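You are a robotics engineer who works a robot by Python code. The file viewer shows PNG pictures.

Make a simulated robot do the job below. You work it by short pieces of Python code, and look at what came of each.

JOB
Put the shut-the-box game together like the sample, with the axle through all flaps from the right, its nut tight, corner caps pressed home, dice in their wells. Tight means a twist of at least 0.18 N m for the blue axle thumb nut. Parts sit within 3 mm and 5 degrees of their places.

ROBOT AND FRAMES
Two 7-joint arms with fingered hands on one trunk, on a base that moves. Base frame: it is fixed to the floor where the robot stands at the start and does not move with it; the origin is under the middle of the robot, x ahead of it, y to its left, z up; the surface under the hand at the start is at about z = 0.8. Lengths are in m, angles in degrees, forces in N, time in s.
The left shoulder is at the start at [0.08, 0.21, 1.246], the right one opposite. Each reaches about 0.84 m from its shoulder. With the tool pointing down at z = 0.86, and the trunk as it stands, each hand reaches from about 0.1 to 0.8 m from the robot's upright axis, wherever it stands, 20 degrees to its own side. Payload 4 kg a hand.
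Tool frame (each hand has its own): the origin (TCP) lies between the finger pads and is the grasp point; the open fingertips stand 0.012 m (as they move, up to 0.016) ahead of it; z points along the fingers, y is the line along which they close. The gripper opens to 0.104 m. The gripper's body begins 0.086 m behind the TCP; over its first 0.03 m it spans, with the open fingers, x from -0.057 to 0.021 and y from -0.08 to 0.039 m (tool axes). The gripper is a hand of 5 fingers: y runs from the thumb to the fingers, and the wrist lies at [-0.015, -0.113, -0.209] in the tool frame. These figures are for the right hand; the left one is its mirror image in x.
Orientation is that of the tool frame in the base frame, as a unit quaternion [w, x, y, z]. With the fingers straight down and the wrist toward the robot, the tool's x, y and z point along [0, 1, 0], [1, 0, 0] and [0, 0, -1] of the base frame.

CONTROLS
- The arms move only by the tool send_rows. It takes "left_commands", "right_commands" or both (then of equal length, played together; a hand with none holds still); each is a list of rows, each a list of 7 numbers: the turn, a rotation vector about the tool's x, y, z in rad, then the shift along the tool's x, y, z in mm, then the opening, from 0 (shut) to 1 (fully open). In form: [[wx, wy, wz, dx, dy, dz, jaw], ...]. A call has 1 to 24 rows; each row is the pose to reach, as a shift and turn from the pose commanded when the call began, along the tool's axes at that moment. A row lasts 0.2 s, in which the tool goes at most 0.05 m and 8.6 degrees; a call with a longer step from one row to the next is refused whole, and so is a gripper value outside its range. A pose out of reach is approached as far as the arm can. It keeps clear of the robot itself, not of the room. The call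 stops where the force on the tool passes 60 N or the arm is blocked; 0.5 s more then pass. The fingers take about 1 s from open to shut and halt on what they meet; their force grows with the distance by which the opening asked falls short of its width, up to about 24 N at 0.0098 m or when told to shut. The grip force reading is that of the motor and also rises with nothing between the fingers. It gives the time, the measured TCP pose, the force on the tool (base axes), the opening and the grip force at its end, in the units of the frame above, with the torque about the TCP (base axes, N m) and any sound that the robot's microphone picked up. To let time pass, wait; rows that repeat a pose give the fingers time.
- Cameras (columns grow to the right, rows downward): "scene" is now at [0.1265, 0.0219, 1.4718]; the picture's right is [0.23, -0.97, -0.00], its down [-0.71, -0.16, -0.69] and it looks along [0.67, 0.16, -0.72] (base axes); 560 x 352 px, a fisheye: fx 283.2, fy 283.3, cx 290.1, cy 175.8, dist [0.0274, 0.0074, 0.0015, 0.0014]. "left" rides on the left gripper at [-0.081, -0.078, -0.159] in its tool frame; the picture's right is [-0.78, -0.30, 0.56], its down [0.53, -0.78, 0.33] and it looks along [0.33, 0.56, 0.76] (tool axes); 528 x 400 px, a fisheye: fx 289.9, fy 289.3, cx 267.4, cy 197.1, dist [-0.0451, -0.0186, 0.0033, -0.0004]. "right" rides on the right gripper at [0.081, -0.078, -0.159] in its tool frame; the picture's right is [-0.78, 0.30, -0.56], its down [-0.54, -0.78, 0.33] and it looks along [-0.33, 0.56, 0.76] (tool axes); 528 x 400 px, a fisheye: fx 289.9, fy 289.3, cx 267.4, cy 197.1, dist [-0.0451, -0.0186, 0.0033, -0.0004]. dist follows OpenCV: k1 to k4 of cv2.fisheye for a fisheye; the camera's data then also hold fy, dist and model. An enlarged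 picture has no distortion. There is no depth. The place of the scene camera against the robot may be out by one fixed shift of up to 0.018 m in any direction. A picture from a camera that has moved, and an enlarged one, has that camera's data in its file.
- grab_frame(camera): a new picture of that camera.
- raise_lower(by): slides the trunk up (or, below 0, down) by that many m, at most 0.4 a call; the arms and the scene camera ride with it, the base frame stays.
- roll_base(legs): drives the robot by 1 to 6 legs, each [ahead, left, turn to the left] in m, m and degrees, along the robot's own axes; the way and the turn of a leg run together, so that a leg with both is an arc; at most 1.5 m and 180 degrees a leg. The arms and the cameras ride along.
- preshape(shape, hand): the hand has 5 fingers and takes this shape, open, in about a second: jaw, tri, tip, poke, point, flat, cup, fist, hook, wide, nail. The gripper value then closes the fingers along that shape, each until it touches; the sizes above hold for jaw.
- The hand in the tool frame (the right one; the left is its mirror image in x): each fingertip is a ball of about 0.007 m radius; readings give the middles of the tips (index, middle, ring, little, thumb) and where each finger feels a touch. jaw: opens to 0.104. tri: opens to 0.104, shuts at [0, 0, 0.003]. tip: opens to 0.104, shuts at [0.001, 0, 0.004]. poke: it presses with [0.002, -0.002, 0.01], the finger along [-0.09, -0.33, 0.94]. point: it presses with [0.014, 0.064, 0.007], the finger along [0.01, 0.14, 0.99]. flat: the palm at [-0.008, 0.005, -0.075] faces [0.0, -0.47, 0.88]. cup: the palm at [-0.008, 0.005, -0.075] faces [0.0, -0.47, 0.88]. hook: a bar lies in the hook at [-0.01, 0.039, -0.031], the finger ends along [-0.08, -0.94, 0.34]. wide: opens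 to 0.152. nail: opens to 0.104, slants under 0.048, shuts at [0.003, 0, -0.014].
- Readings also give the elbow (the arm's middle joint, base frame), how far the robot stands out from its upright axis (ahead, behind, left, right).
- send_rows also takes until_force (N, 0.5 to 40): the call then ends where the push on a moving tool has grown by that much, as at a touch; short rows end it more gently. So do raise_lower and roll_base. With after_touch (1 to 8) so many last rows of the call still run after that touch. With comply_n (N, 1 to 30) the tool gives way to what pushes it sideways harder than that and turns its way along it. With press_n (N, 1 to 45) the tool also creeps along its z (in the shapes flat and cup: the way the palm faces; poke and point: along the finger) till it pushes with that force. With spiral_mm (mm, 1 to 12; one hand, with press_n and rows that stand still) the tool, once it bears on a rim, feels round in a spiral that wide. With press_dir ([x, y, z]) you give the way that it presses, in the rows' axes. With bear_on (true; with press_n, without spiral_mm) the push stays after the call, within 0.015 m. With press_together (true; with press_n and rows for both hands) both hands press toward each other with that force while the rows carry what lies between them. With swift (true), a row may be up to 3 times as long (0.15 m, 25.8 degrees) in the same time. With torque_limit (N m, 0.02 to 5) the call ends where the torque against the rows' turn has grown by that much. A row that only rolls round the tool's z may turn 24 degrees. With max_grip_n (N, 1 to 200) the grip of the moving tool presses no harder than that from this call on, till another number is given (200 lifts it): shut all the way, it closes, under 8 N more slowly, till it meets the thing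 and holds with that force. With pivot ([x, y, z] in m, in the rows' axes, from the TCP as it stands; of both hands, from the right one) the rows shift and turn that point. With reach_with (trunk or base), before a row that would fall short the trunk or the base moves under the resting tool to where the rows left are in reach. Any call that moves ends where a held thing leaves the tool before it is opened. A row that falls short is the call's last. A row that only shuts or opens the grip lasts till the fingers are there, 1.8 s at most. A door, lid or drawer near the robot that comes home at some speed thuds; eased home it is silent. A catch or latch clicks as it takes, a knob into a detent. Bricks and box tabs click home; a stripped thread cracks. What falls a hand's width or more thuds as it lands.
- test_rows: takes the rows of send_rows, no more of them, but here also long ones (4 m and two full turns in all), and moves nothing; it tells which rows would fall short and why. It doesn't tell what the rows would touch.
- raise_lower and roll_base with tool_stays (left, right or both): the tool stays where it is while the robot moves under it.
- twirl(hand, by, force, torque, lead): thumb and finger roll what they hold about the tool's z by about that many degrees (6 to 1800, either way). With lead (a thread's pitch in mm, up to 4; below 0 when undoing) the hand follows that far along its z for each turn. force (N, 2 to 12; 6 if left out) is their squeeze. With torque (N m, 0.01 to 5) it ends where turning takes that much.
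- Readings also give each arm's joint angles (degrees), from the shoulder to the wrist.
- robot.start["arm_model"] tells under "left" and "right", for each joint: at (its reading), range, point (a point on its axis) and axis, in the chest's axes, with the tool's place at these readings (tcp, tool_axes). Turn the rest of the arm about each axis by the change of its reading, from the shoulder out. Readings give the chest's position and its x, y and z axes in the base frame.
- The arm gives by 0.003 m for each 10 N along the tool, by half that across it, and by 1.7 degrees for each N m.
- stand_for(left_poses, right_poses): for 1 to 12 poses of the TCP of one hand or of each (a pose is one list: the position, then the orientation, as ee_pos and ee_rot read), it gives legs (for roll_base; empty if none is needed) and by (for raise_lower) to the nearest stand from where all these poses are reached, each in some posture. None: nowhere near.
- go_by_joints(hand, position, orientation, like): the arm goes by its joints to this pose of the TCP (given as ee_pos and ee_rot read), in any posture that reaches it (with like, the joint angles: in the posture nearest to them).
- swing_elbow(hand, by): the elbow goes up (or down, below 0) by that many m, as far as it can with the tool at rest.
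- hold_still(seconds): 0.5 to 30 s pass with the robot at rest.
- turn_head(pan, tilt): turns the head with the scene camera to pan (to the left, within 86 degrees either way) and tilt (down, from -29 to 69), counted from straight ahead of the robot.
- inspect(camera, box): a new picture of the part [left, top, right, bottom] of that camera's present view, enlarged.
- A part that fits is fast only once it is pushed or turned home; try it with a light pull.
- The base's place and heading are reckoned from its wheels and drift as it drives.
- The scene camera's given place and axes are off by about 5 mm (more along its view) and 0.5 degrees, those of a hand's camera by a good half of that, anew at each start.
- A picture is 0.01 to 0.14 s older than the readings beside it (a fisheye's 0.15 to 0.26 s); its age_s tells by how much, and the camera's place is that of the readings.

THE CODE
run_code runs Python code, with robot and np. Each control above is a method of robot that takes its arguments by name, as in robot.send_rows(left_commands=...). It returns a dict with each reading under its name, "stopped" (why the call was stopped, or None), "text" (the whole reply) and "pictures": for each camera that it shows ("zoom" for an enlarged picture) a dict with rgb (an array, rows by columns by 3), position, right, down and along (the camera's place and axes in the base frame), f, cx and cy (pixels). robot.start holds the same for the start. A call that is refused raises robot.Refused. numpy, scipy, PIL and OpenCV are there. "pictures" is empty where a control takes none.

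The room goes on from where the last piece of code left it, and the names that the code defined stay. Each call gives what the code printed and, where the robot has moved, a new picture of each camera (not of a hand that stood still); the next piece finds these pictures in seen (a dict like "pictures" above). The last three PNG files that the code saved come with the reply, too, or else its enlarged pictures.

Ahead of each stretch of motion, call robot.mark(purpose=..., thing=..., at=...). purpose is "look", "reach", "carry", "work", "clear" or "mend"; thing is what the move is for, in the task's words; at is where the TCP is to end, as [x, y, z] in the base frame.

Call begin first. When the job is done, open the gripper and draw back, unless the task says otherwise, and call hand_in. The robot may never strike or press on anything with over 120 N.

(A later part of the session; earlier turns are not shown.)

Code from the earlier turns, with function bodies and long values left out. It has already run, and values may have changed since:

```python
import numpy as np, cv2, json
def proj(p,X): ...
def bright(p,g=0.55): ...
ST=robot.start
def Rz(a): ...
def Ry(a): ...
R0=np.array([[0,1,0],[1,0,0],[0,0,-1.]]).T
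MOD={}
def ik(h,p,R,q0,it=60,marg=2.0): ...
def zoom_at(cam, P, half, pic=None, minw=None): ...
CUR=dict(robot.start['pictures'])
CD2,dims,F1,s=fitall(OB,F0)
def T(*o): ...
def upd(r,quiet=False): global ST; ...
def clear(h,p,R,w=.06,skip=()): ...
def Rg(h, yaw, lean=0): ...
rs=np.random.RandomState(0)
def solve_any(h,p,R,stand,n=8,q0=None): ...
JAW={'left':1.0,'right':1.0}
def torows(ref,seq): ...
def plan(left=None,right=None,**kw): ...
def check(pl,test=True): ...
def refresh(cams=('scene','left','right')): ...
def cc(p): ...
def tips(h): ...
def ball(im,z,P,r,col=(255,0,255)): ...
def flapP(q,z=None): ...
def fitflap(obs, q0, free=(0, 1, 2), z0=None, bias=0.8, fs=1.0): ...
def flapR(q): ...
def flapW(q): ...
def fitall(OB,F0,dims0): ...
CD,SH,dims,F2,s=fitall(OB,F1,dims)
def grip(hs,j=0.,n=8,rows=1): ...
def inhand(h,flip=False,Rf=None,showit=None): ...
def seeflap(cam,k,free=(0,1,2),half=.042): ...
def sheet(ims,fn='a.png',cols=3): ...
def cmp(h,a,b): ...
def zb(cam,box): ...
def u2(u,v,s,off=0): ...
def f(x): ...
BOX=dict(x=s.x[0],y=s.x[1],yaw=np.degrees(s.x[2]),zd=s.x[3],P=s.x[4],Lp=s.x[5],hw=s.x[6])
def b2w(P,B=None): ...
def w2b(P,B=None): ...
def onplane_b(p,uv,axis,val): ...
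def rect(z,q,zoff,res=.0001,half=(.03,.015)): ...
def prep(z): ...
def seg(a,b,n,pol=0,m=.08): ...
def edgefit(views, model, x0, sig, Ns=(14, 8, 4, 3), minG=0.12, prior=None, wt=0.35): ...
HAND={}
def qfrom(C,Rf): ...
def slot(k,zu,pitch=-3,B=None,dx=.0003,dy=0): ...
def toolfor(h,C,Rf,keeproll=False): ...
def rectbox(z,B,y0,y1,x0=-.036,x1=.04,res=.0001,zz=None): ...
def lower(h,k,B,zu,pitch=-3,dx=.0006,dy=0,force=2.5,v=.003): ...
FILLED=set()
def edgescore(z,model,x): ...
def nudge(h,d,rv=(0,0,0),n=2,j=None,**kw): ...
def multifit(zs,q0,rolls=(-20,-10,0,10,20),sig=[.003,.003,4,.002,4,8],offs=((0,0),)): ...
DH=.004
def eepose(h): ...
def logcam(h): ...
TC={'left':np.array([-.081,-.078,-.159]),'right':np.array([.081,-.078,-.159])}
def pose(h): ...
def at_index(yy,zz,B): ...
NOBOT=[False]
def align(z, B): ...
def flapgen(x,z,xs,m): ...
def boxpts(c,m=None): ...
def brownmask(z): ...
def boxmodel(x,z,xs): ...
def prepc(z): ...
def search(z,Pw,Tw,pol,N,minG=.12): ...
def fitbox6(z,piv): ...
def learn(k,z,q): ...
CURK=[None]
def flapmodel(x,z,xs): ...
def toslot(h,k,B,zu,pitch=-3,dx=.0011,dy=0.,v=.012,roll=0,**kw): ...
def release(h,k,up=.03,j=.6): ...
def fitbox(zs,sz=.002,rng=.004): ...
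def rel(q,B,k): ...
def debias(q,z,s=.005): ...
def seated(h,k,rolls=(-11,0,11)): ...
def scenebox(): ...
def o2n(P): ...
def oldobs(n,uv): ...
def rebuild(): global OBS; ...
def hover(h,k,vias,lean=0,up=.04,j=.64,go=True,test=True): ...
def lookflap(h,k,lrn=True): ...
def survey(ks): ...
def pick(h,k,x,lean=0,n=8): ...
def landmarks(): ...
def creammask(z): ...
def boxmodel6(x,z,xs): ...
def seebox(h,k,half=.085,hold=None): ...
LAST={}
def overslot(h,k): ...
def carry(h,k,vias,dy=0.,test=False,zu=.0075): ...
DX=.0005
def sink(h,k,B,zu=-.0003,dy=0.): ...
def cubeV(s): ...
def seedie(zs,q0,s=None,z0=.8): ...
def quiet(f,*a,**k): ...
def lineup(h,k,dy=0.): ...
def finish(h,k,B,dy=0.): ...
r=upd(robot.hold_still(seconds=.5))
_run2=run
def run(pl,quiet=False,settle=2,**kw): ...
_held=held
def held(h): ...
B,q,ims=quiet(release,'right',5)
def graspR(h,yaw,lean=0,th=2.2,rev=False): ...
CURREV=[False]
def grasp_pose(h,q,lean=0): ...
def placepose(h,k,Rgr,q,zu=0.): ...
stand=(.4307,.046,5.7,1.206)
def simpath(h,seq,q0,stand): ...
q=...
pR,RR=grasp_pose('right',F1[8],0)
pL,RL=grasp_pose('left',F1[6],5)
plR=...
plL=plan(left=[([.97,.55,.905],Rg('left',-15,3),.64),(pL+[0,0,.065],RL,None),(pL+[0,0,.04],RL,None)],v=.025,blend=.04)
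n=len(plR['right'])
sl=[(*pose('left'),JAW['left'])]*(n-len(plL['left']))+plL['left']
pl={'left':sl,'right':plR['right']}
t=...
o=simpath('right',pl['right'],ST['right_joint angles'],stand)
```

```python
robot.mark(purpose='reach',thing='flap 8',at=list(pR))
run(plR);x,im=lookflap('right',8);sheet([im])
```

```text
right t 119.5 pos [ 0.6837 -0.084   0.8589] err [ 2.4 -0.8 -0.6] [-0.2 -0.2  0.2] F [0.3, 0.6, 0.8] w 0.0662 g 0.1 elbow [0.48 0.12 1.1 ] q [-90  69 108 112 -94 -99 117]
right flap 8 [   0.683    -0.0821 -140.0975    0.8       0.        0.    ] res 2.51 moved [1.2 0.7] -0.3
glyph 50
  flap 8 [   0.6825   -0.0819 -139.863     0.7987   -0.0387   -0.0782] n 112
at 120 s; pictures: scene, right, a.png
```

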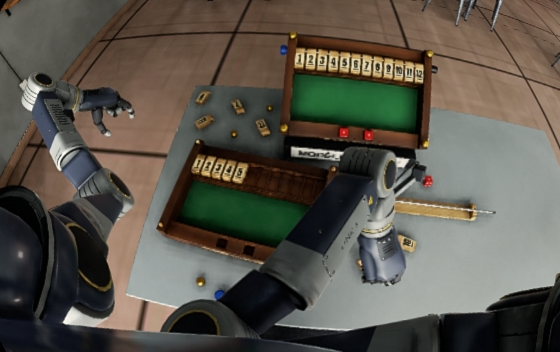

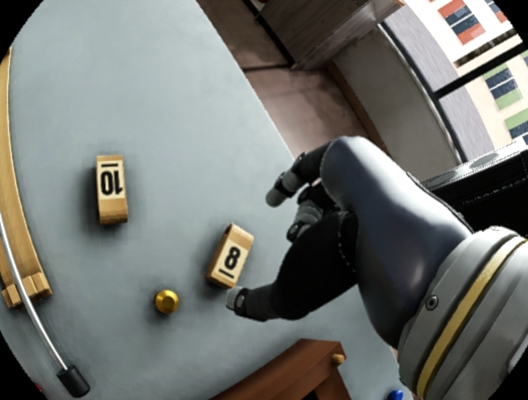

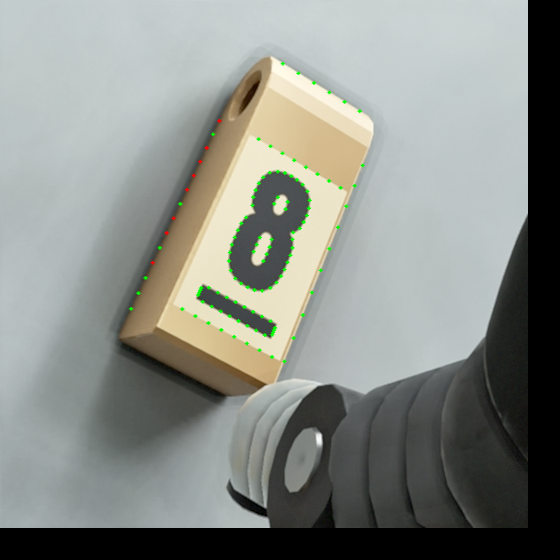

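```python
survey([5]);q,im=seeflap('right',10);F1[10]=list(q[:3])
im=quiet(pick,'right',8,x,0)
quiet(carry,'right',8,[([.70,-.06,.905],Rg('right',-110),None),([.77,.08,.915],Rg('right',-40),None)],dy=-.0002,zu=.009,test=True)
B,ims=quiet(lineup,'right',8,-.0002);sheet(ims);print(ST['right_elbow'],ST['right_joint angles'])
```

```text
seat 5 [ 0.73 -0.25  0.3 ] 0.21 n 112 | free [ 0.5 -0.5  0.7] [-0.1 -0.8] 112
right flap 10 [ 0.7601 -0.1611 78.5592  0.8     0.      0.    ] res 0.55 moved [0.7 1. ] 0.3
  moved right t 121.0 pos [ 0.6813 -0.0824  0.8146] err [-0.7 -0.1  1.4] [-0.3 -0.1 -0. ] F [0.8, 0.4, -0.5] w 0.0617 g 0.1 
  hand off the grasp mm [ 0.6  0.9 -0.3] n 104
right held [   0.6824   -0.0812 -140.2689    0.8002    1.1273   -0.3456] in tool [-0.3 -1.1  6.3] n 120
right rows 23 clearance ((32, 'thumb', 'table'), 0)
  moved right t 129.2 pos [0.8325 0.1649 0.8589] err [0.3 0.5 0.6] [0.1 0.3 0.3] F [0.1, 0.0, -0.7] w 0.0456 g 8.1 
right held [ 0.8314  0.1647  1.5889  0.8446 -4.4418  0.1513] in tool [-0.2 -1.4  6.2] n 118
   flap vs pocket mm [-0.25 -0.7   9.19] yaw 0.88 pitch -4.4 roll 0.2
  moved right t 130.3 pos [0.8337 0.1657 0.8524] err [ 0.5  0.1 -1.3] [-0.1 -0.6 -0.3] F [-0.2, 0.0, 0.1] w 0.0456 g 8.4 
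right held [ 0.8328  0.1656  0.4832  0.8381 -5.4776 -0.1277] in tool [-0.2 -1.4  6.2] n 106
   flap vs pocket mm [ 0.53 -0.28  4.57] yaw -0.13 pitch -5.5 roll -0.1
[0.4969, -0.0391, 0.9282] [-91.3, 26.2, 48.7, 93.7, -48.3, -78.6, 41.3]
at 130 s; pictures: scene, right, a.png
```

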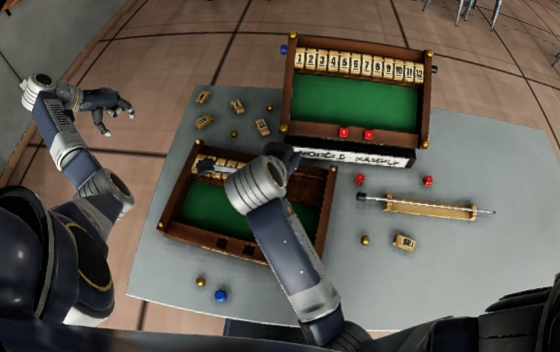

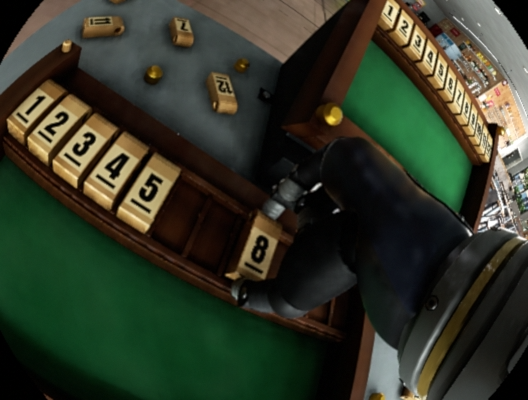

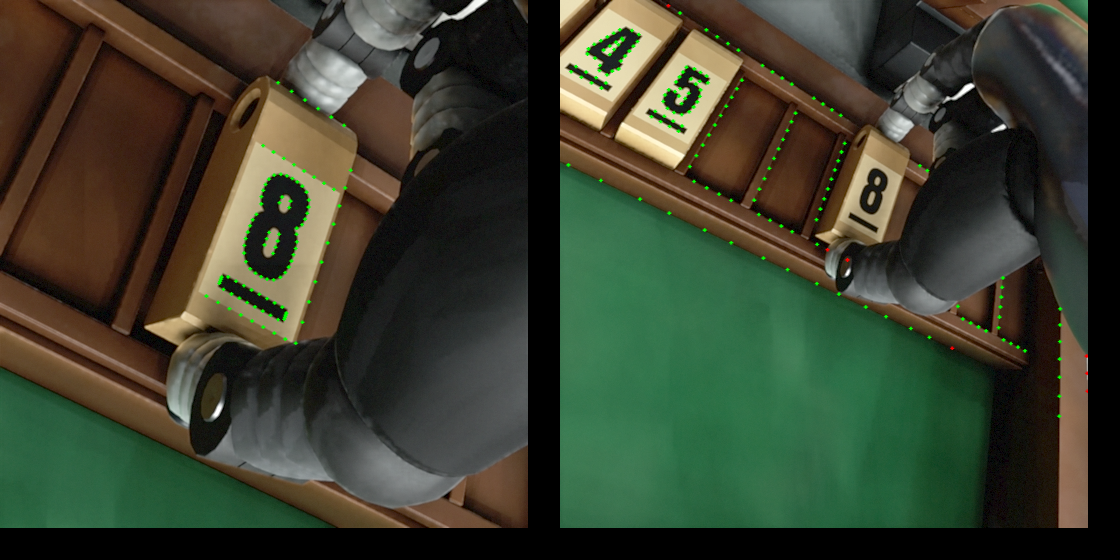

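```python
B,ims=quiet(finish,'right',8,B,-.0002);sheet(ims);print(FILLED)
if 8 in FILLED:
    pl=hover('right',9,[(pose('right')[0]+[-.003,-.03,.035],None,None),([.86,-.20,.92],Rg('right',0,8),.64),([1.0,-.265,.895],Rg('right',1,14),None)],lean=14,up=.035,go=False)
    p,R=grasp_pose('right',F1[9],14);print(clear('right',p,R,.066),clear('right',p+[0,0,.06],R,.066))
```

```text
moved right t 131.6 pos [0.8339 0.1643 0.8462] err [ 0.2 -1.5 -0.8] [ 0.2  0.3 -0. ] F [0.5, -0.1, 1.2] w 0.0448 g 8.2 
right held [ 0.8329  0.1641  0.7765  0.832  -3.8033  9.1359] in tool [-0.2 -1.5  6.1] n 103
   flap vs pocket mm [ 1.64 -3.62 -3.37] yaw -0.03 pitch -3.8 roll 9.1
STOPPED: not released
{1, 2, 3, 4, 5}
at 132 s; pictures: scene, right, a.png
```

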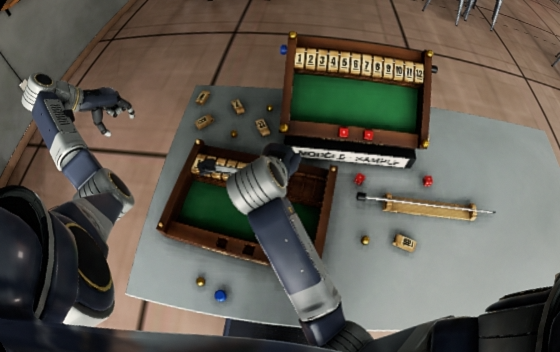

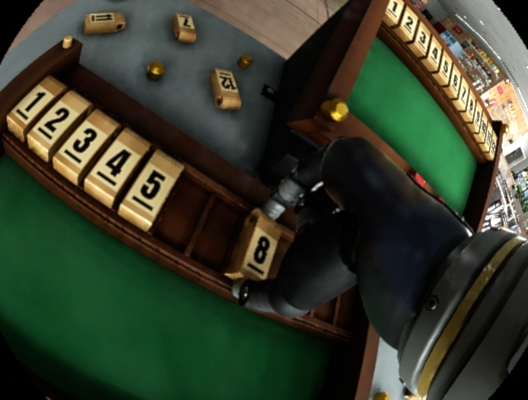

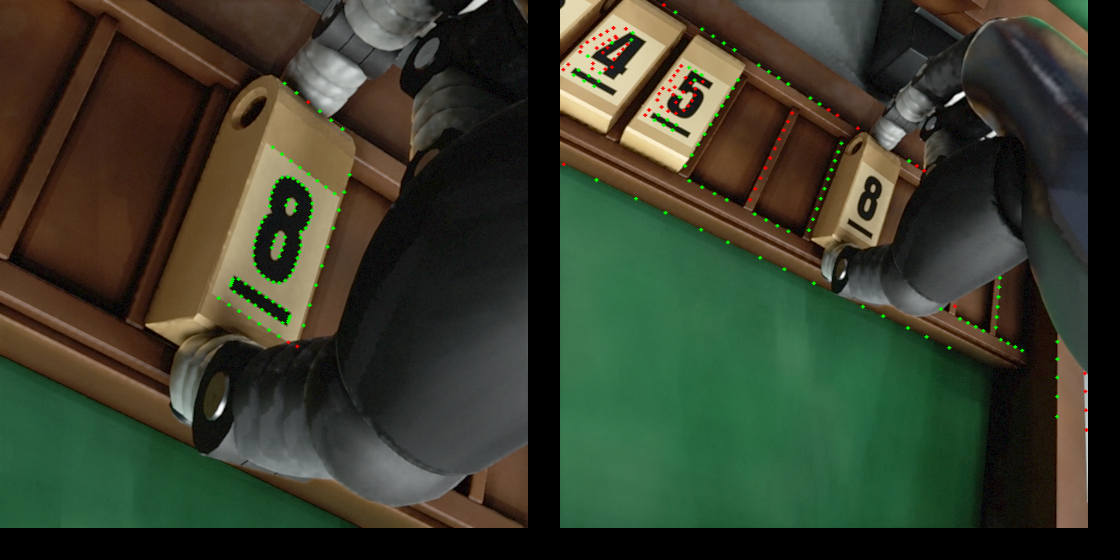

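```python
def fitbox6(z,piv,rng=.0039):
    z['piv']=np.array(piv);x0=np.array([BOX['x'],BOX['y'],BOX['yaw'],BOX['zd'],0,0]);g=prep(z);q=cc(z)
    f_=lambda u:cv2.remap(g,u[None,:,0].astype(np.float32),u[None,:,1].astype(np.float32),cv2.INTER_LINEAR,borderMode=cv2.BORDER_REPLICATE)[0]
    P,T_,pol=boxmodel6(x0,z,x0);c=[]
    for dx in np.arange(-rng,rng+1e-9,.0003):
        for dy in np.arange(-rng,rng+1e-9,.0003):
            PP=P+[dx,dy,0];uv=proj(q,PP);t=proj(q,PP+T_*1e-4)-uv;t/=np.linalg.norm(t,axis=1)[:,None];n=np.c_[t[:,1],-t[:,0]]*2.2;D=f_(uv+n)-f_(uv-n)
            c.append((np.where(pol==0,np.clip(np.abs(D[:,0]-D[:,1]),0,3)*2+np.clip(np.abs(D.mean(1)),0,1.5),np.clip(D.mean(1)*pol,-3,3)).sum(),dx,dy))
    c.sort(reverse=True);cand=[c[0]]
    for a in c:
        if len(cand)<3 and all(np.hypot(a[1]-b[1],a[2]-b[2])>.0015 for b in cand):cand.append(a)
    best=None
    for a in cand:
        x,out=edgefit([z],boxmodel6,x0+[a[1],a[2],0,0,0,0],[.003,.003,.25,.002,.003,.003],Ns=(6,4,3,3),prior=x0)
        if best is None or out[0][1]>best[1][0][1]:best=(x,out)
    x,out=best;return dict(BOX,x=x[0],y=x[1],yaw=x[2],zd=x[3]),out,np.degrees(x[4:])
B,ims=overslot('right',8);sheet(ims);print(ST['right_joint angles'])
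```

```text
right held [ 0.8328  0.1641  0.7467  0.8321 -3.8041  9.2123] in tool [-0.2 -1.5  6. ] n 105
right box [0.8319 0.2047 0.7628 0.8327] [-0.09  0.05] n 151
   flap vs pocket mm [ 0.41 -0.08 -0.56] yaw -0.02 pitch -3.8 roll 9.2
[-91.1, 26.0, 48.9, 93.2, -47.5, -78.3, 41.5]
at 132 s; pictures: a.png
```

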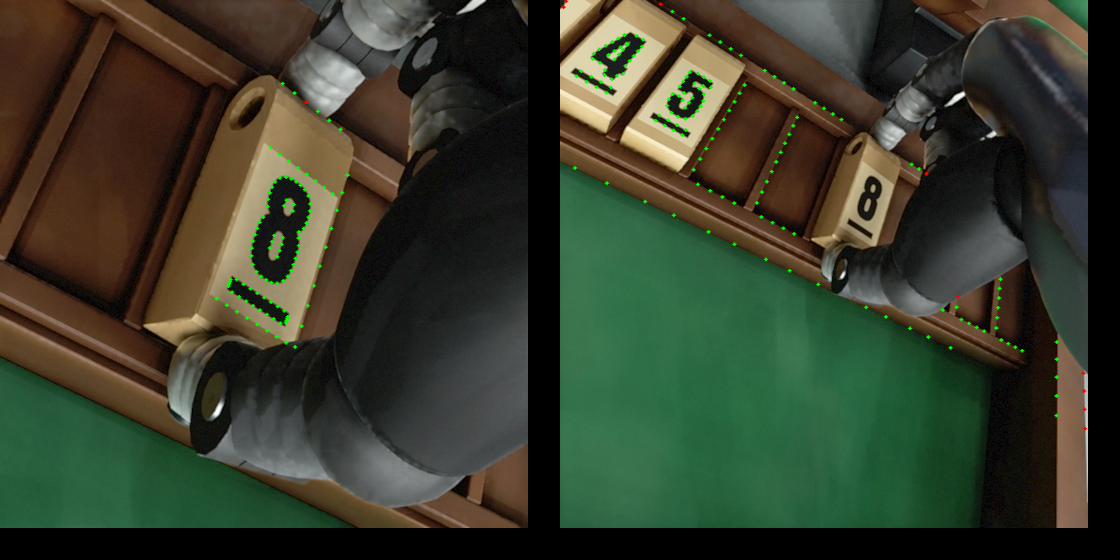

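```python
DY={'right':-.00055,'left':.0004}
robot.mark(purpose='mend',thing='flap 8, caught on a divider',at=list(slot(8,.838)[0]))
C,Rf=slot(8,B['zd']+.0038,-5,B,DX,DY['right']);p,R=toolfor('right',C,Rf);p0,_=pose('right')
quiet(run,plan(right=[(p0+[0,0,.003],None,None),(p,R,None)],v=.004,w=4,blend=.001,ramp=1))
B,ims=quiet(overslot,'right',8)
c=LAST['c']
if abs(c[1]-DY['right']*1000)>.3:
    quiet(toslot,'right',8,B,.0034,pitch=-5,dx=DX,dy=DY['right'],v=.005);B,ims=quiet(overslot,'right',8)
sheet(ims)
```

```text
moved right t 132.9 pos [0.832  0.1656 0.8526] err [-1.8  0.9  2.1] [0.1 0.  0.1] F [-0.9, -0.4, -0.7] w 0.0446 g 8.4 
right held [ 0.8305  0.1646  0.999   0.8387 -5.0347 -2.4121] in tool [-0.1 -2.1  5.9] n 103
   flap vs pocket mm [0.02 0.91 3.86] yaw 0.38 pitch -5.0 roll -2.4
  moved right t 133.9 pos [0.8343 0.1657 0.8525] err [1.8 1.8 0.3] [-0.1  0.1  0.1] F [0.2, 0.6, -1.4] w 0.0446 g 8.5 
right held [ 0.8327  0.165   0.7561  0.8386 -4.8251 -0.1287] in tool [-0.1 -2.1  5.8] n 102
   flap vs pocket mm [ 0.64 -0.74  3.51] yaw 0.07 pitch -4.8 roll -0.1
at 134 s; pictures: scene, right, a.png
```

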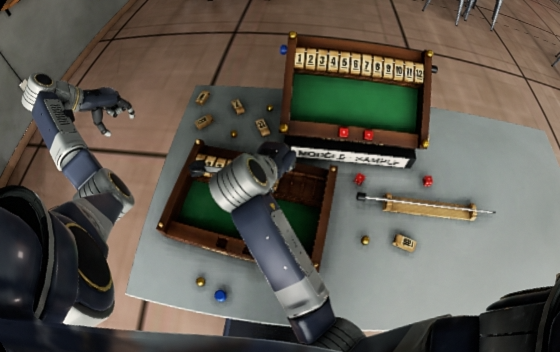

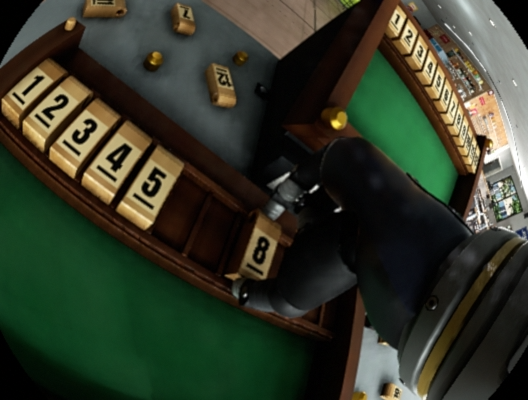

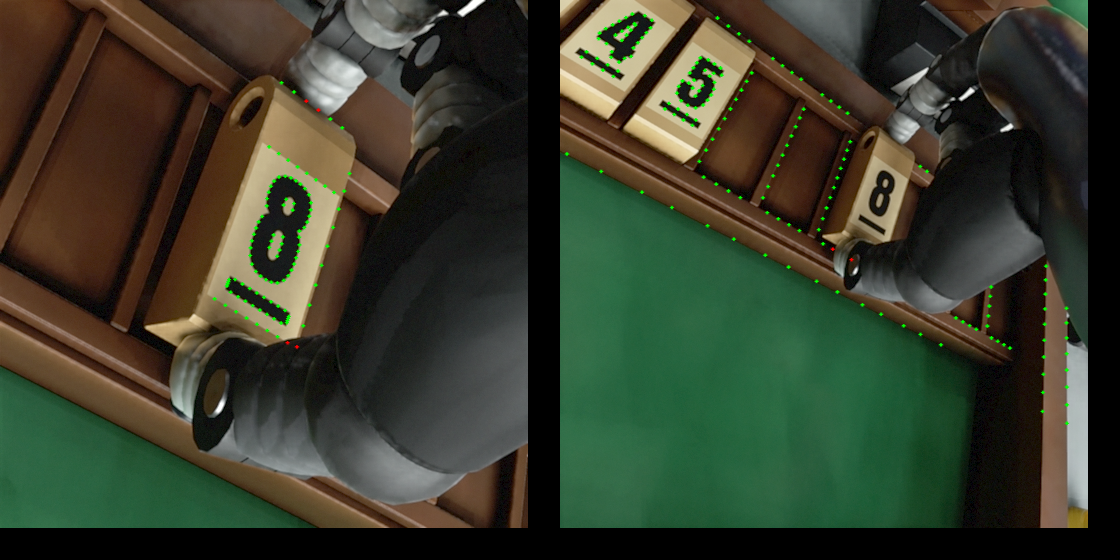

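```python
robot.mark(purpose='carry',thing='flap 8',at=list(slot(8,.838)[0]))
B,ims=quiet(finish,'right',8,B,-.00072);sheet(ims);print(FILLED)
if 8 in FILLED:
    pl=hover('right',9,[(pose('right')[0]+[-.003,-.03,.035],None,None),([.86,-.20,.92],Rg('right',0,8),.64),([1.0,-.265,.895],Rg('right',1,14),None)],lean=14,up=.035,go=False)
    p,R=grasp_pose('right',F1[9],14);print(clear('right',p,R,.066),clear('right',p+[0,0,.06],R,.066))
```

```text
moved right t 135.2 pos [0.8334 0.1634 0.8485] err [-0.8 -2.4  0.3] [-0.1  0.2  0.1] F [0.1, -0.3, 1.3] w 0.0442 g 7.9 
right held [ 0.8318  0.1633 -0.2603  0.8346 -4.9981  0.5753] in tool [ 0.6 -2.1  5.7] n 103
   flap vs pocket mm [ 0.09 -0.37 -0.37] yaw -0.99 pitch -5.0 roll 0.6
  moved right t 137.2 pos [0.8335 0.1662 0.8772] err [ 0.2  2.9 -1.4] [ 0.1 -0.1 -0.1] F [0.2, 0.1, -0.2] w 0.0631 g 0.0 
   flap 8 off its seat mm [ 0.99 -0.07  0.2 ] yaw 0.4 pitch -0.0 roll 0.0 n 106
{1, 2, 3, 4, 5, 8}
right rows 17 clearance ((36, 'index', 'scap'), 0)
   every row is in reach
right fingertips at the last pose, as now bent (base frame): [[1.141, -0.214, 0.844], [1.102, -0.236, 0.892], [1.099, -0.253, 0.896], [1.098, -0.266, 0.9], [1.064, -0.215, 0.847]]
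[(23, 'index', 'table'), (31, 'cam', 'sample')] [(36, 'thumb', 'sample'), (51, 'tip', 'stand')]
at 137 s; pictures: scene, right, a.png
```

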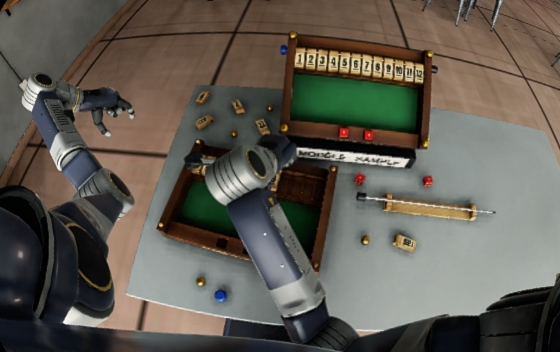

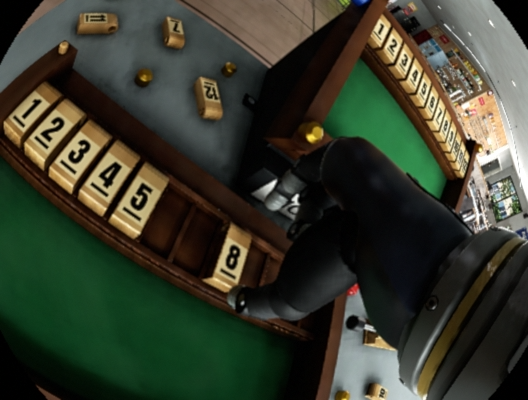

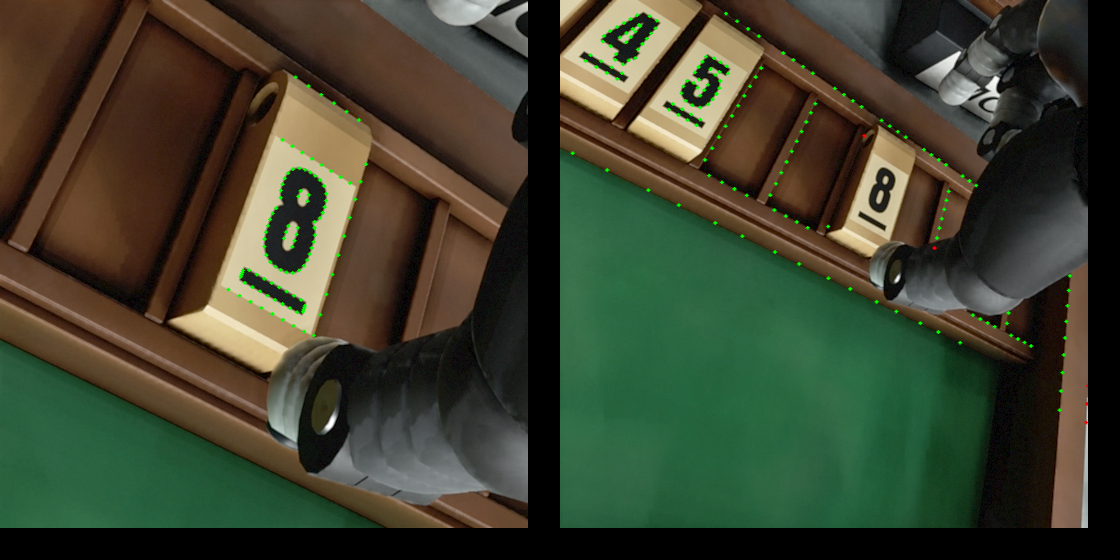

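```python
quiet(run,pl);x,im=lookflap('right',9);survey([8]);print(ST['right_elbow'])
p,R=grasp_pose('right',x,14);print(clear('right',p,R,.066),robot.test_rows(right_commands=torows(pose('right'),[(p+[.003,0,-.002],R,.6)]))['text'][:100])
refresh(['scene']);zs=zoom_at('scene',CUR['right']['position'],.06);sheet([im,bright(zs,.8)])
```

```text
moved right t 141.3 pos [ 1.1029 -0.2142  0.8497] err [-2.4 -0.8  0.3] [ 0.3 -0.1  0. ] F [-0.2, 0.1, 0.5] w 0.0665 g 0.1 
right flap 9 [ 1.1051 -0.2115  0.8504  0.8     0.      0.    ] res 1.2 moved [0.5 1. ] -0.3
glyph 55
  flap 9 [ 1.1051 -0.2118  1.0417  0.8002 -0.0042 -0.0412] n 124
seat 8 [ 1.04 -0.04  0.3 ] 0.44 n 106 | free [ 0.5 -0.3  1.3] [-0.2 -0.7] 106
[0.7561, -0.1009, 1.0175]
[(23, 'index', 'table'), (31, 'cam', 'sample')] every row is in reach
right fingertips at the last pose, as now bent (base frame): [[1.149, -0.212,
at 141 s; pictures: scene, right, a.png
```

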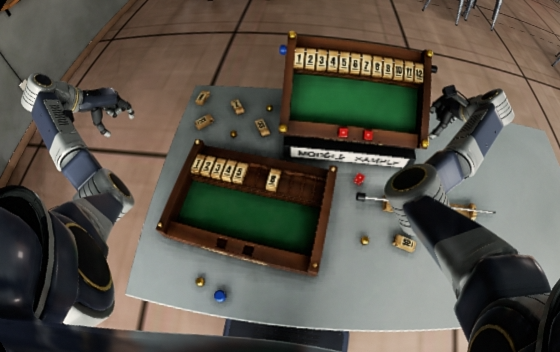

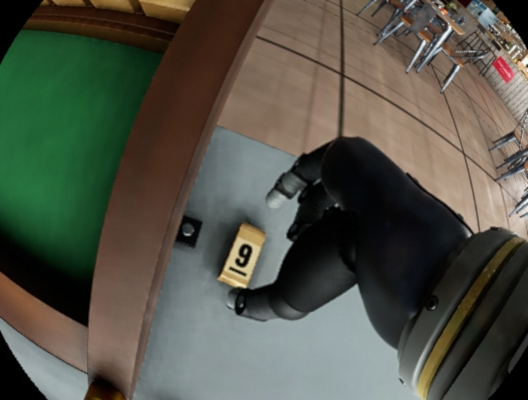

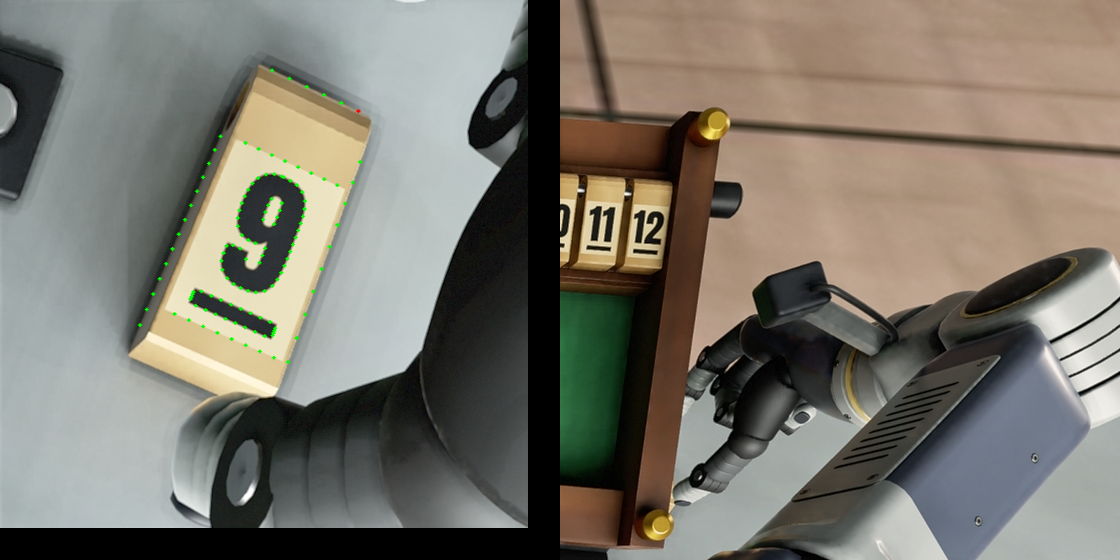

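```python
im=quiet(pick,'right',9,x,14)
quiet(carry,'right',9,[([1.02,-.25,.885],Rg('right',1,14),None),([.86,-.19,.915],Rg('right',0,14),None)],dy=-.0002,zu=.009)
B,ims=quiet(lineup,'right',9,-.0002)
B,ims=quiet(finish,'right',9,B,-.0002);sheet(ims);print(FILLED,ST['right_elbow'])
```

```text
moved right t 142.5 pos [ 1.1067 -0.2147  0.8142] err [ 1.  -2.1 -0.4] [ 0.1 -0.  -0.3] F [-0.3, 0.1, 0.5] w 0.0622 g 0.1 
  hand off the grasp mm [ 1.  -1.2 -0.9] n 123
right held [ 1.1055 -0.213   0.8062  0.801   0.4186 -0.4543] in tool [ 0.5 -1.2  5.7] n 124
right rows 19 clearance ((31, 'thumb', 'table'), 0)
  moved right t 148.0 pos [0.8329 0.1355 0.8558] err [ 0.1  0.3 -1.7] [-0.1  0.1  0.2] F [0.5, -0.3, 0.5] w 0.0464 g 7.7 
right held [ 0.8323  0.1375  0.9731  0.8423 -3.6413  0.0927] in tool [ 0.6 -0.8  5.8] n 124
   flap vs pocket mm [ 0.25 -0.35  7.84] yaw 0.2 pitch -3.6 roll 0.1
  moved right t 149.1 pos [0.8316 0.1354 0.8524] err [-1.4 -0.3  0.5] [-0.1  0.1 -0.3] F [0.6, 0.6, 0.2] w 0.0464 g 7.9 
right held [ 0.8311  0.1374  0.3907  0.8389 -4.7543 -0.4239] in tool [ 0.6 -0.8  5.8] n 110
   flap vs pocket mm [ 0.21 -0.44  3.83] yaw -0.29 pitch -4.8 roll -0.4
  moved right t 150.4 pos [0.8317 0.1364 0.8472] err [-0.1  0.8 -0.5] [0.1 0.  0.3] F [0.0, 0.4, 1.1] w 0.0464 g 7.6 
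right held [ 0.8313  0.1385  0.9786  0.8338 -5.0083  0.2063] in tool [ 0.6 -0.8  5.8] n 110
   flap vs pocket mm [ 0.28  0.16 -0.83] yaw 0.29 pitch -5.0 roll 0.2
  moved right t 152.4 pos [0.8323 0.138  0.8774] err [0.5 1.6 0.2] [ 0.1  0.  -0.1] F [0.1, -0.1, 0.0] w 0.063 g 0.1 
   flap 9 off its seat mm [ 1.15 -0.24  0.11] yaw -0.1 pitch 0.2 roll -0.7 n 111
{1, 2, 3, 4, 5, 8, 9} [0.5075, -0.1031, 0.911]
at 152 s; pictures: scene, right, a.png
```

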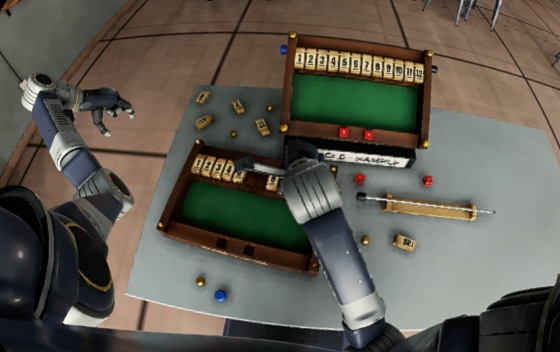

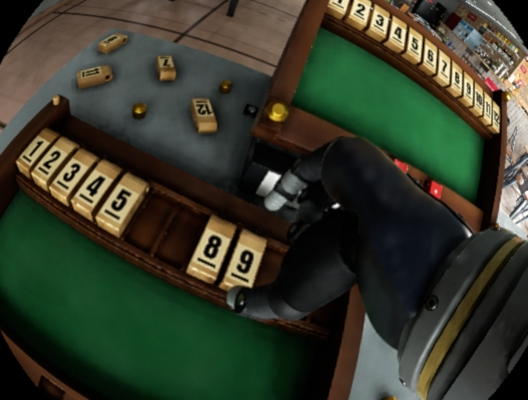

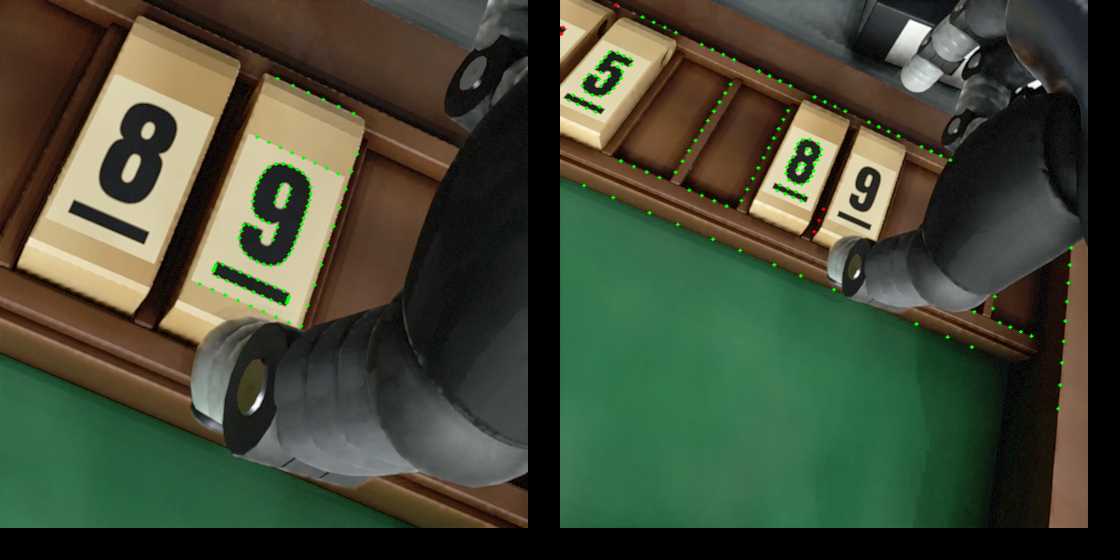

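```python
pl=hover('right',10,[(pose('right')[0]+[-.003,-.02,.03],None,None),([.78,-.05,.905],Rg('right',45,10),.64)],lean=8,go=False)
quiet(run,pl);x,im=lookflap('right',10);survey([9]);print(ST['right_elbow'])
im=quiet(pick,'right',10,x,8)
quiet(carry,'right',10,[([.78,-.06,.90],Rg('right',45,8),None)],dy=-.0002,zu=.009)
B,ims=quiet(lineup,'right',10,-.00025)
B,ims=quiet(finish,'right',10,B,-.00025);sheet(ims);print(FILLED,ST['right_elbow'])
```

```text
right rows 13 clearance ((41, 'tip', 'wall'), 3)
   every row is in reach
right fingertips at the last pose, as now bent (base frame): [[0.767, -0.125, 0.849], [0.775, -0.167, 0.9], [0.791, -0.174, 0.907], [0.802, -0.176, 0.911], [0.752, -0.201, 0.853]]
  moved right t 156.4 pos [ 0.7607 -0.1647  0.8541] err [ 0.  -4.1 -0.3] [-0.  -0.2  0.1] F [0.5, -0.2, 0.3] w 0.0667 g 0.0 
right flap 10 [ 0.7577 -0.1619 78.601   0.8     0.      0.    ] res 0.42 moved [-2.4 -0.7] 0.0
glyph 88
  flap 10 [ 0.7575 -0.1621 78.6466  0.8009  0.0206 -0.0048] n 158
seat 9 [1.31 0.04 0.3 ] 0.1 n 111 | free [ 0.6 -0.2  1.6] [-0.1 -0.7] 111
[0.5053, -0.3587, 0.9806]
  moved right t 158.0 pos [ 0.7583 -0.1597  0.8156] err [0.3 1.9 0.2] [ 0.1 -0.3 -0.1] F [0.4, 0.4, 0.0] w 0.0629 g 0.0 
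  hand off the grasp mm [1.  0.5 0.9] n 157
right held [ 0.7582 -0.1608 79.0105  0.8001 -0.1854  0.0009] in tool [-1.1 -0.9  7.4] n 156
right rows 15 clearance ((33, 'thumb', 'table'), 0)
  moved right t 163.2 pos [0.8324 0.1112 0.8579] err [-0.4  1.  -1.6] [-0.4  0.3  0.2] F [-0.7, -0.5, 0.3] w 0.0454 g 8.5 
right held [ 0.8319  0.1111  0.7306  0.8423 -3.0604 -0.5777] in tool [-1.  -0.8  7.5] n 156
   flap vs pocket mm [ 1.18 -0.6   8.09] yaw -0.08 pitch -3.1 roll -0.6
  moved right t 164.3 pos [0.8321 0.1099 0.8528] err [ 0.7 -1.7 -1.1] [ 0.   0.1 -0.2] F [-0.2, 0.0, -0.1] w 0.0454 g 7.8 
right held [ 0.8319  0.1099  0.6136  0.8372 -4.7602 -0.0771] in tool [-1.  -0.8  7.5] n 142
   flap vs pocket mm [ 0.61 -1.11  3.28] yaw -0.17 pitch -4.8 roll -0.1
  moved right t 165.5 pos [0.8319 0.1118 0.8548] err [-0.1  1.   2.3] [-0.  -0.2 -0.1] F [0.0, -0.1, 0.0] w 0.0454 g 8.2 
right held [ 0.8317  0.1119  0.6631  0.8392 -5.2581  0.0622] in tool [-1.  -0.8  7.5] n 141
   flap vs pocket mm [0.33 0.58 4.29] yaw -0.12 pitch -5.3 roll 0.1
  moved right t 166.4 pos [0.8317 0.1106 0.8536] err [-0.4 -0.3 -0.7] [-0.1  0.   0. ] F [1.8, -0.9, -0.5] w 0.0455 g 8.4 
right held [ 0.8314  0.1106  0.7937  0.838  -4.8637 -0.1366] in tool [-1.  -0.9  7.4] n 141
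   flap vs pocket mm [-0.57  0.14  3.37] yaw 0.29 pitch -4.9 roll -0.1
  moved right t 167.8 pos [0.8321 0.1096 0.8508] err [-0.7 -0.5  1.4] [-0.1  0.3  0.4] F [-0.1, 1.2, 2.9] w 0.0459 g 8.0 
right held [ 0.8321  0.1098  1.4642  0.8354 -3.8803 -4.3984] in tool [-0.8 -0.6  7.3] n 142
   flap vs pocket mm [ 0.83 -0.42  0.66] yaw 0.8 pitch -3.9 roll -4.4
STOPPED: not released
{1, 2, 3, 4, 5, 8, 9} [0.5125, -0.1207, 0.9058]
at 168 s; pictures: scene, right, a.png
```

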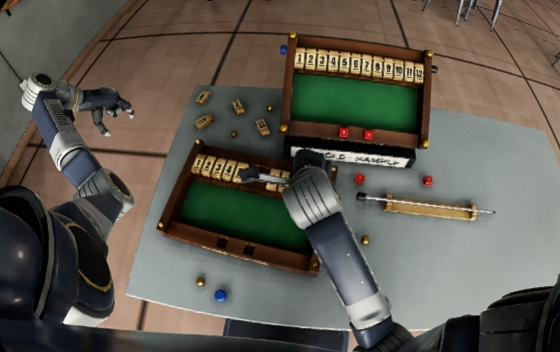

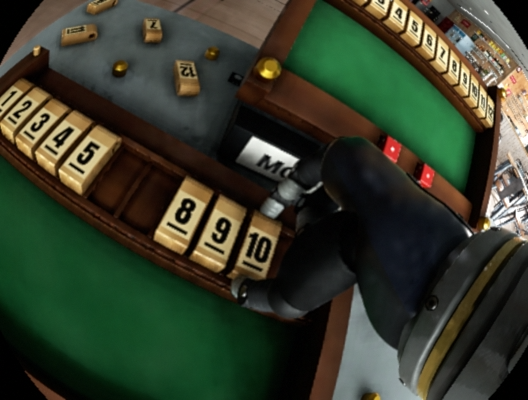

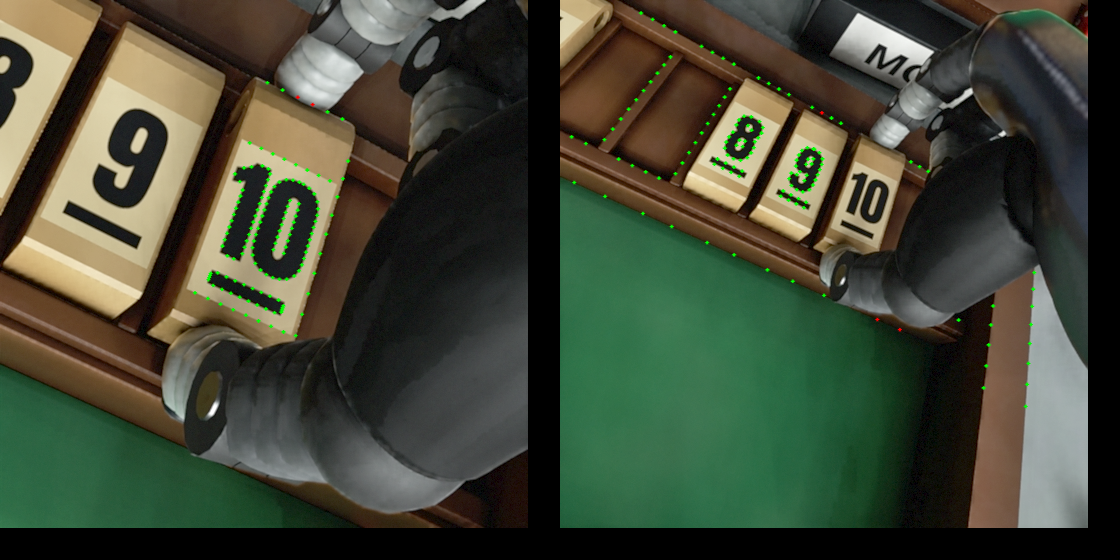

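```python
def relift(h,k,B,dy):
    robot.mark(purpose='mend',thing='flap %d, caught on a divider'%k,at=list(slot(k,.838)[0]))
    C,Rf=slot(k,B['zd']+.004,-5,B,DX,dy);p,R=toolfor(h,C,Rf);p0,_=pose(h)
    run(plan(**{h:[(p0+[0,0,.003],None,None),(p,R,None)]},v=.004,w=4,blend=.001,ramp=1));return overslot(h,k)
B,ims=quiet(relift,'right',10,B,-.0002)
c=LAST['c'];e=-.15-(c[1]-np.radians(LAST['yaw'])*22+np.radians(LAST['roll'])*8);print('flat end off by',-e)
```

```text
moved right t 169.0 pos [0.8324 0.1103 0.8522] err [ 0.8  1.  -1.9] [ 0.1 -0.2  0. ] F [-1.1, 0.4, -0.1] w 0.0456 g 8.0 
right held [ 0.8322  0.1115  0.2773  0.8369 -5.279   2.751 ] in tool [-0.4 -0.9  7.3] n 142
   flap vs pocket mm [ 0.45 -0.37  2.65] yaw -0.41 pitch -5.3 roll 2.8
flat end off by 0.3241501322826791
at 169 s; pictures: scene, right, 706_zoom.png, 707_zoom.png
```

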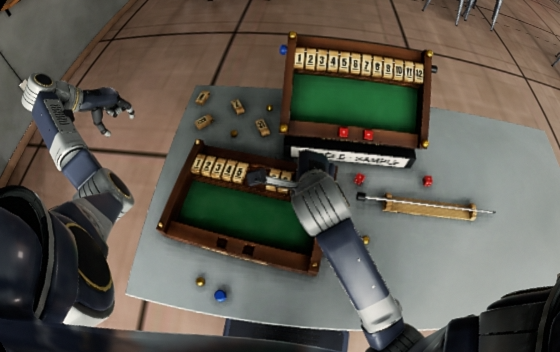

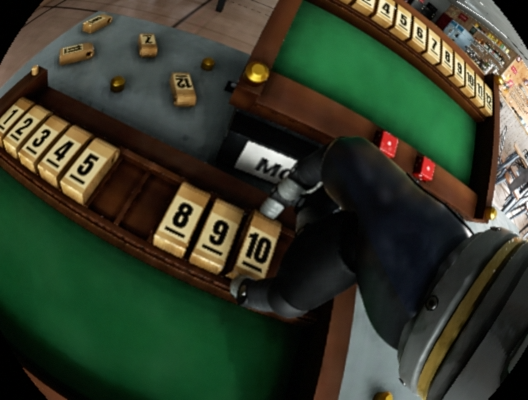

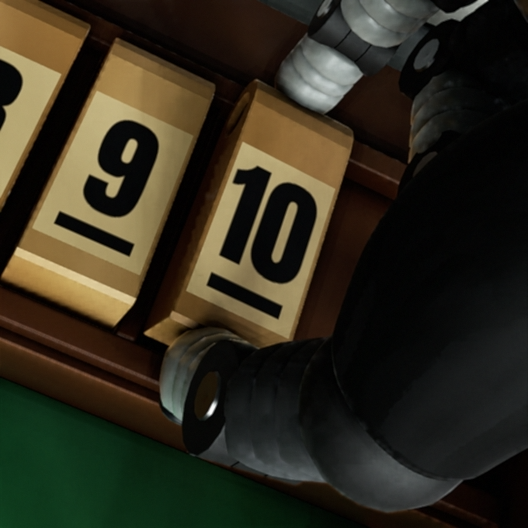

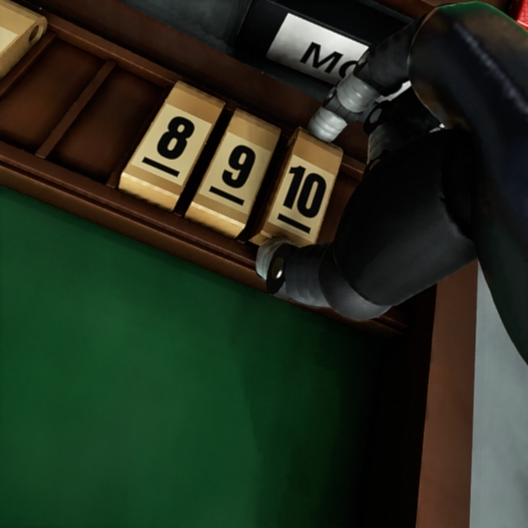

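```python
robot.mark(purpose='carry',thing='flap 10',at=list(slot(10,.838)[0]))
B,ims=quiet(finish,'right',10,B,-.00012);sheet(ims);print(FILLED)
```

```text
moved right t 170.7 pos [0.8326 0.1111 0.852 ] err [0.1 0.1 3.2] [ 0.4 -0.1 -0.2] F [0.0, -0.7, 3.6] w 0.0407 g 5.0 
right held [ 0.8313  0.1139  1.8361  0.8361  2.8842 11.2952] in tool [ 1.5 -2.1  8. ] n 139
   flap vs pocket mm [-0.42  2.47  0.37] yaw 1.17 pitch 2.9 roll 11.3
STOPPED: not released
{1, 2, 3, 4, 5, 8, 9}
at 171 s; pictures: scene, right, a.png
```

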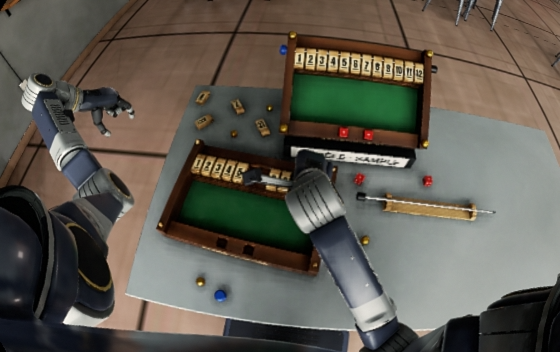

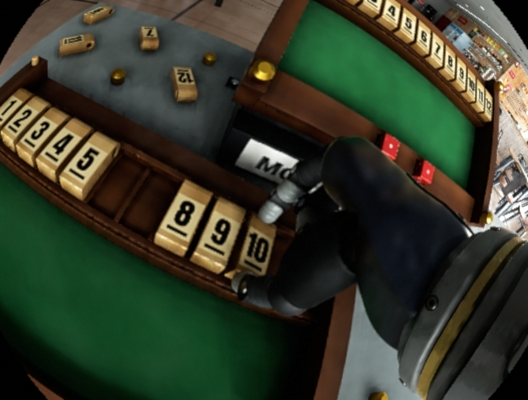

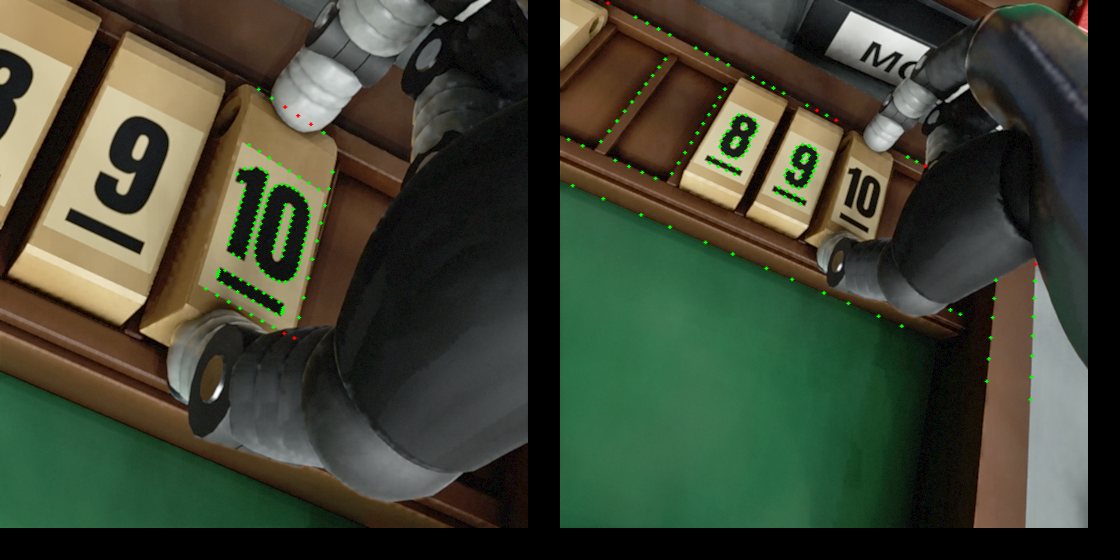

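```python
robot.mark(purpose='mend',thing='flap 10, leaning on a divider',at=list(slot(10,.85)[0]))
p,R=pose('right');quiet(run,{'right':[(p,R,.5),(p+[0,0,.002],R,.58),(p+[0,0,.010],R,.6),(p+[0,0,.018],R,.6)]})
def seated2(h,k,offs):
    CURK[0]=k;B,i2=seebox(h,k,hold=np.r_[b2w([0,(6.5-k)*BOX['P'],0])[:2],BOX['yaw'],.833,0,0])
    C=slot(k,B['zd']-DH,B=B)[0];z=zoom_at(h,C,.045);NOBOT[0]=True
    n,q,out=multifit([z],[C[0],C[1],B['yaw'],B['zd']-DH+.002,0,0],rolls=(-11,0,11),offs=offs,sig=[.002,.002,3,.002,3,6]);NOBOT[0]=False;q=debias(q,z)
    print('   flap',k,'off its seat mm',np.round(rel(q,B,k),2),'yaw',round(q[2]-B['yaw'],1),'pitch',round(q[4],1),'roll',round(q[5],1),'n',n)
    V=w2b(flapW(q),B)-[0,(6.5-k)*.027,B['zd']-DH];print(np.round(V[[0,1,2,3,4,5]]*1000,1).tolist())
    return B,q,[out[0][0],i2]
B,q,ims=seated2('right',10,((0,0),(0,.002),(0,.004),(-.002,.002)));sheet(ims)
```

```text
moved right t 172.8 pos [0.8335 0.1112 0.8664] err [ 0.9  0.2 -3.6] [-0.1  0.2 -0.1] F [-0.3, -0.2, -0.6] w 0.0611 g 0.1 
right box [0.8316 0.2058 0.6566 0.8346] [-0.01  0.04] n 138
   flap 10 off its seat mm [0.38 1.3  1.63] yaw 1.0 pitch -0.1 roll 11.6 n 144
[[-25.4, -8.3, -0.5], [-25.8, 13.2, 4.0], [-25.4, -11.5, 15.2], [-25.8, 10.0, 19.6], [18.5, -7.6, -0.4], [18.2, 14.0, 4.0]]
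at 173 s; pictures: scene, right, a.png
```

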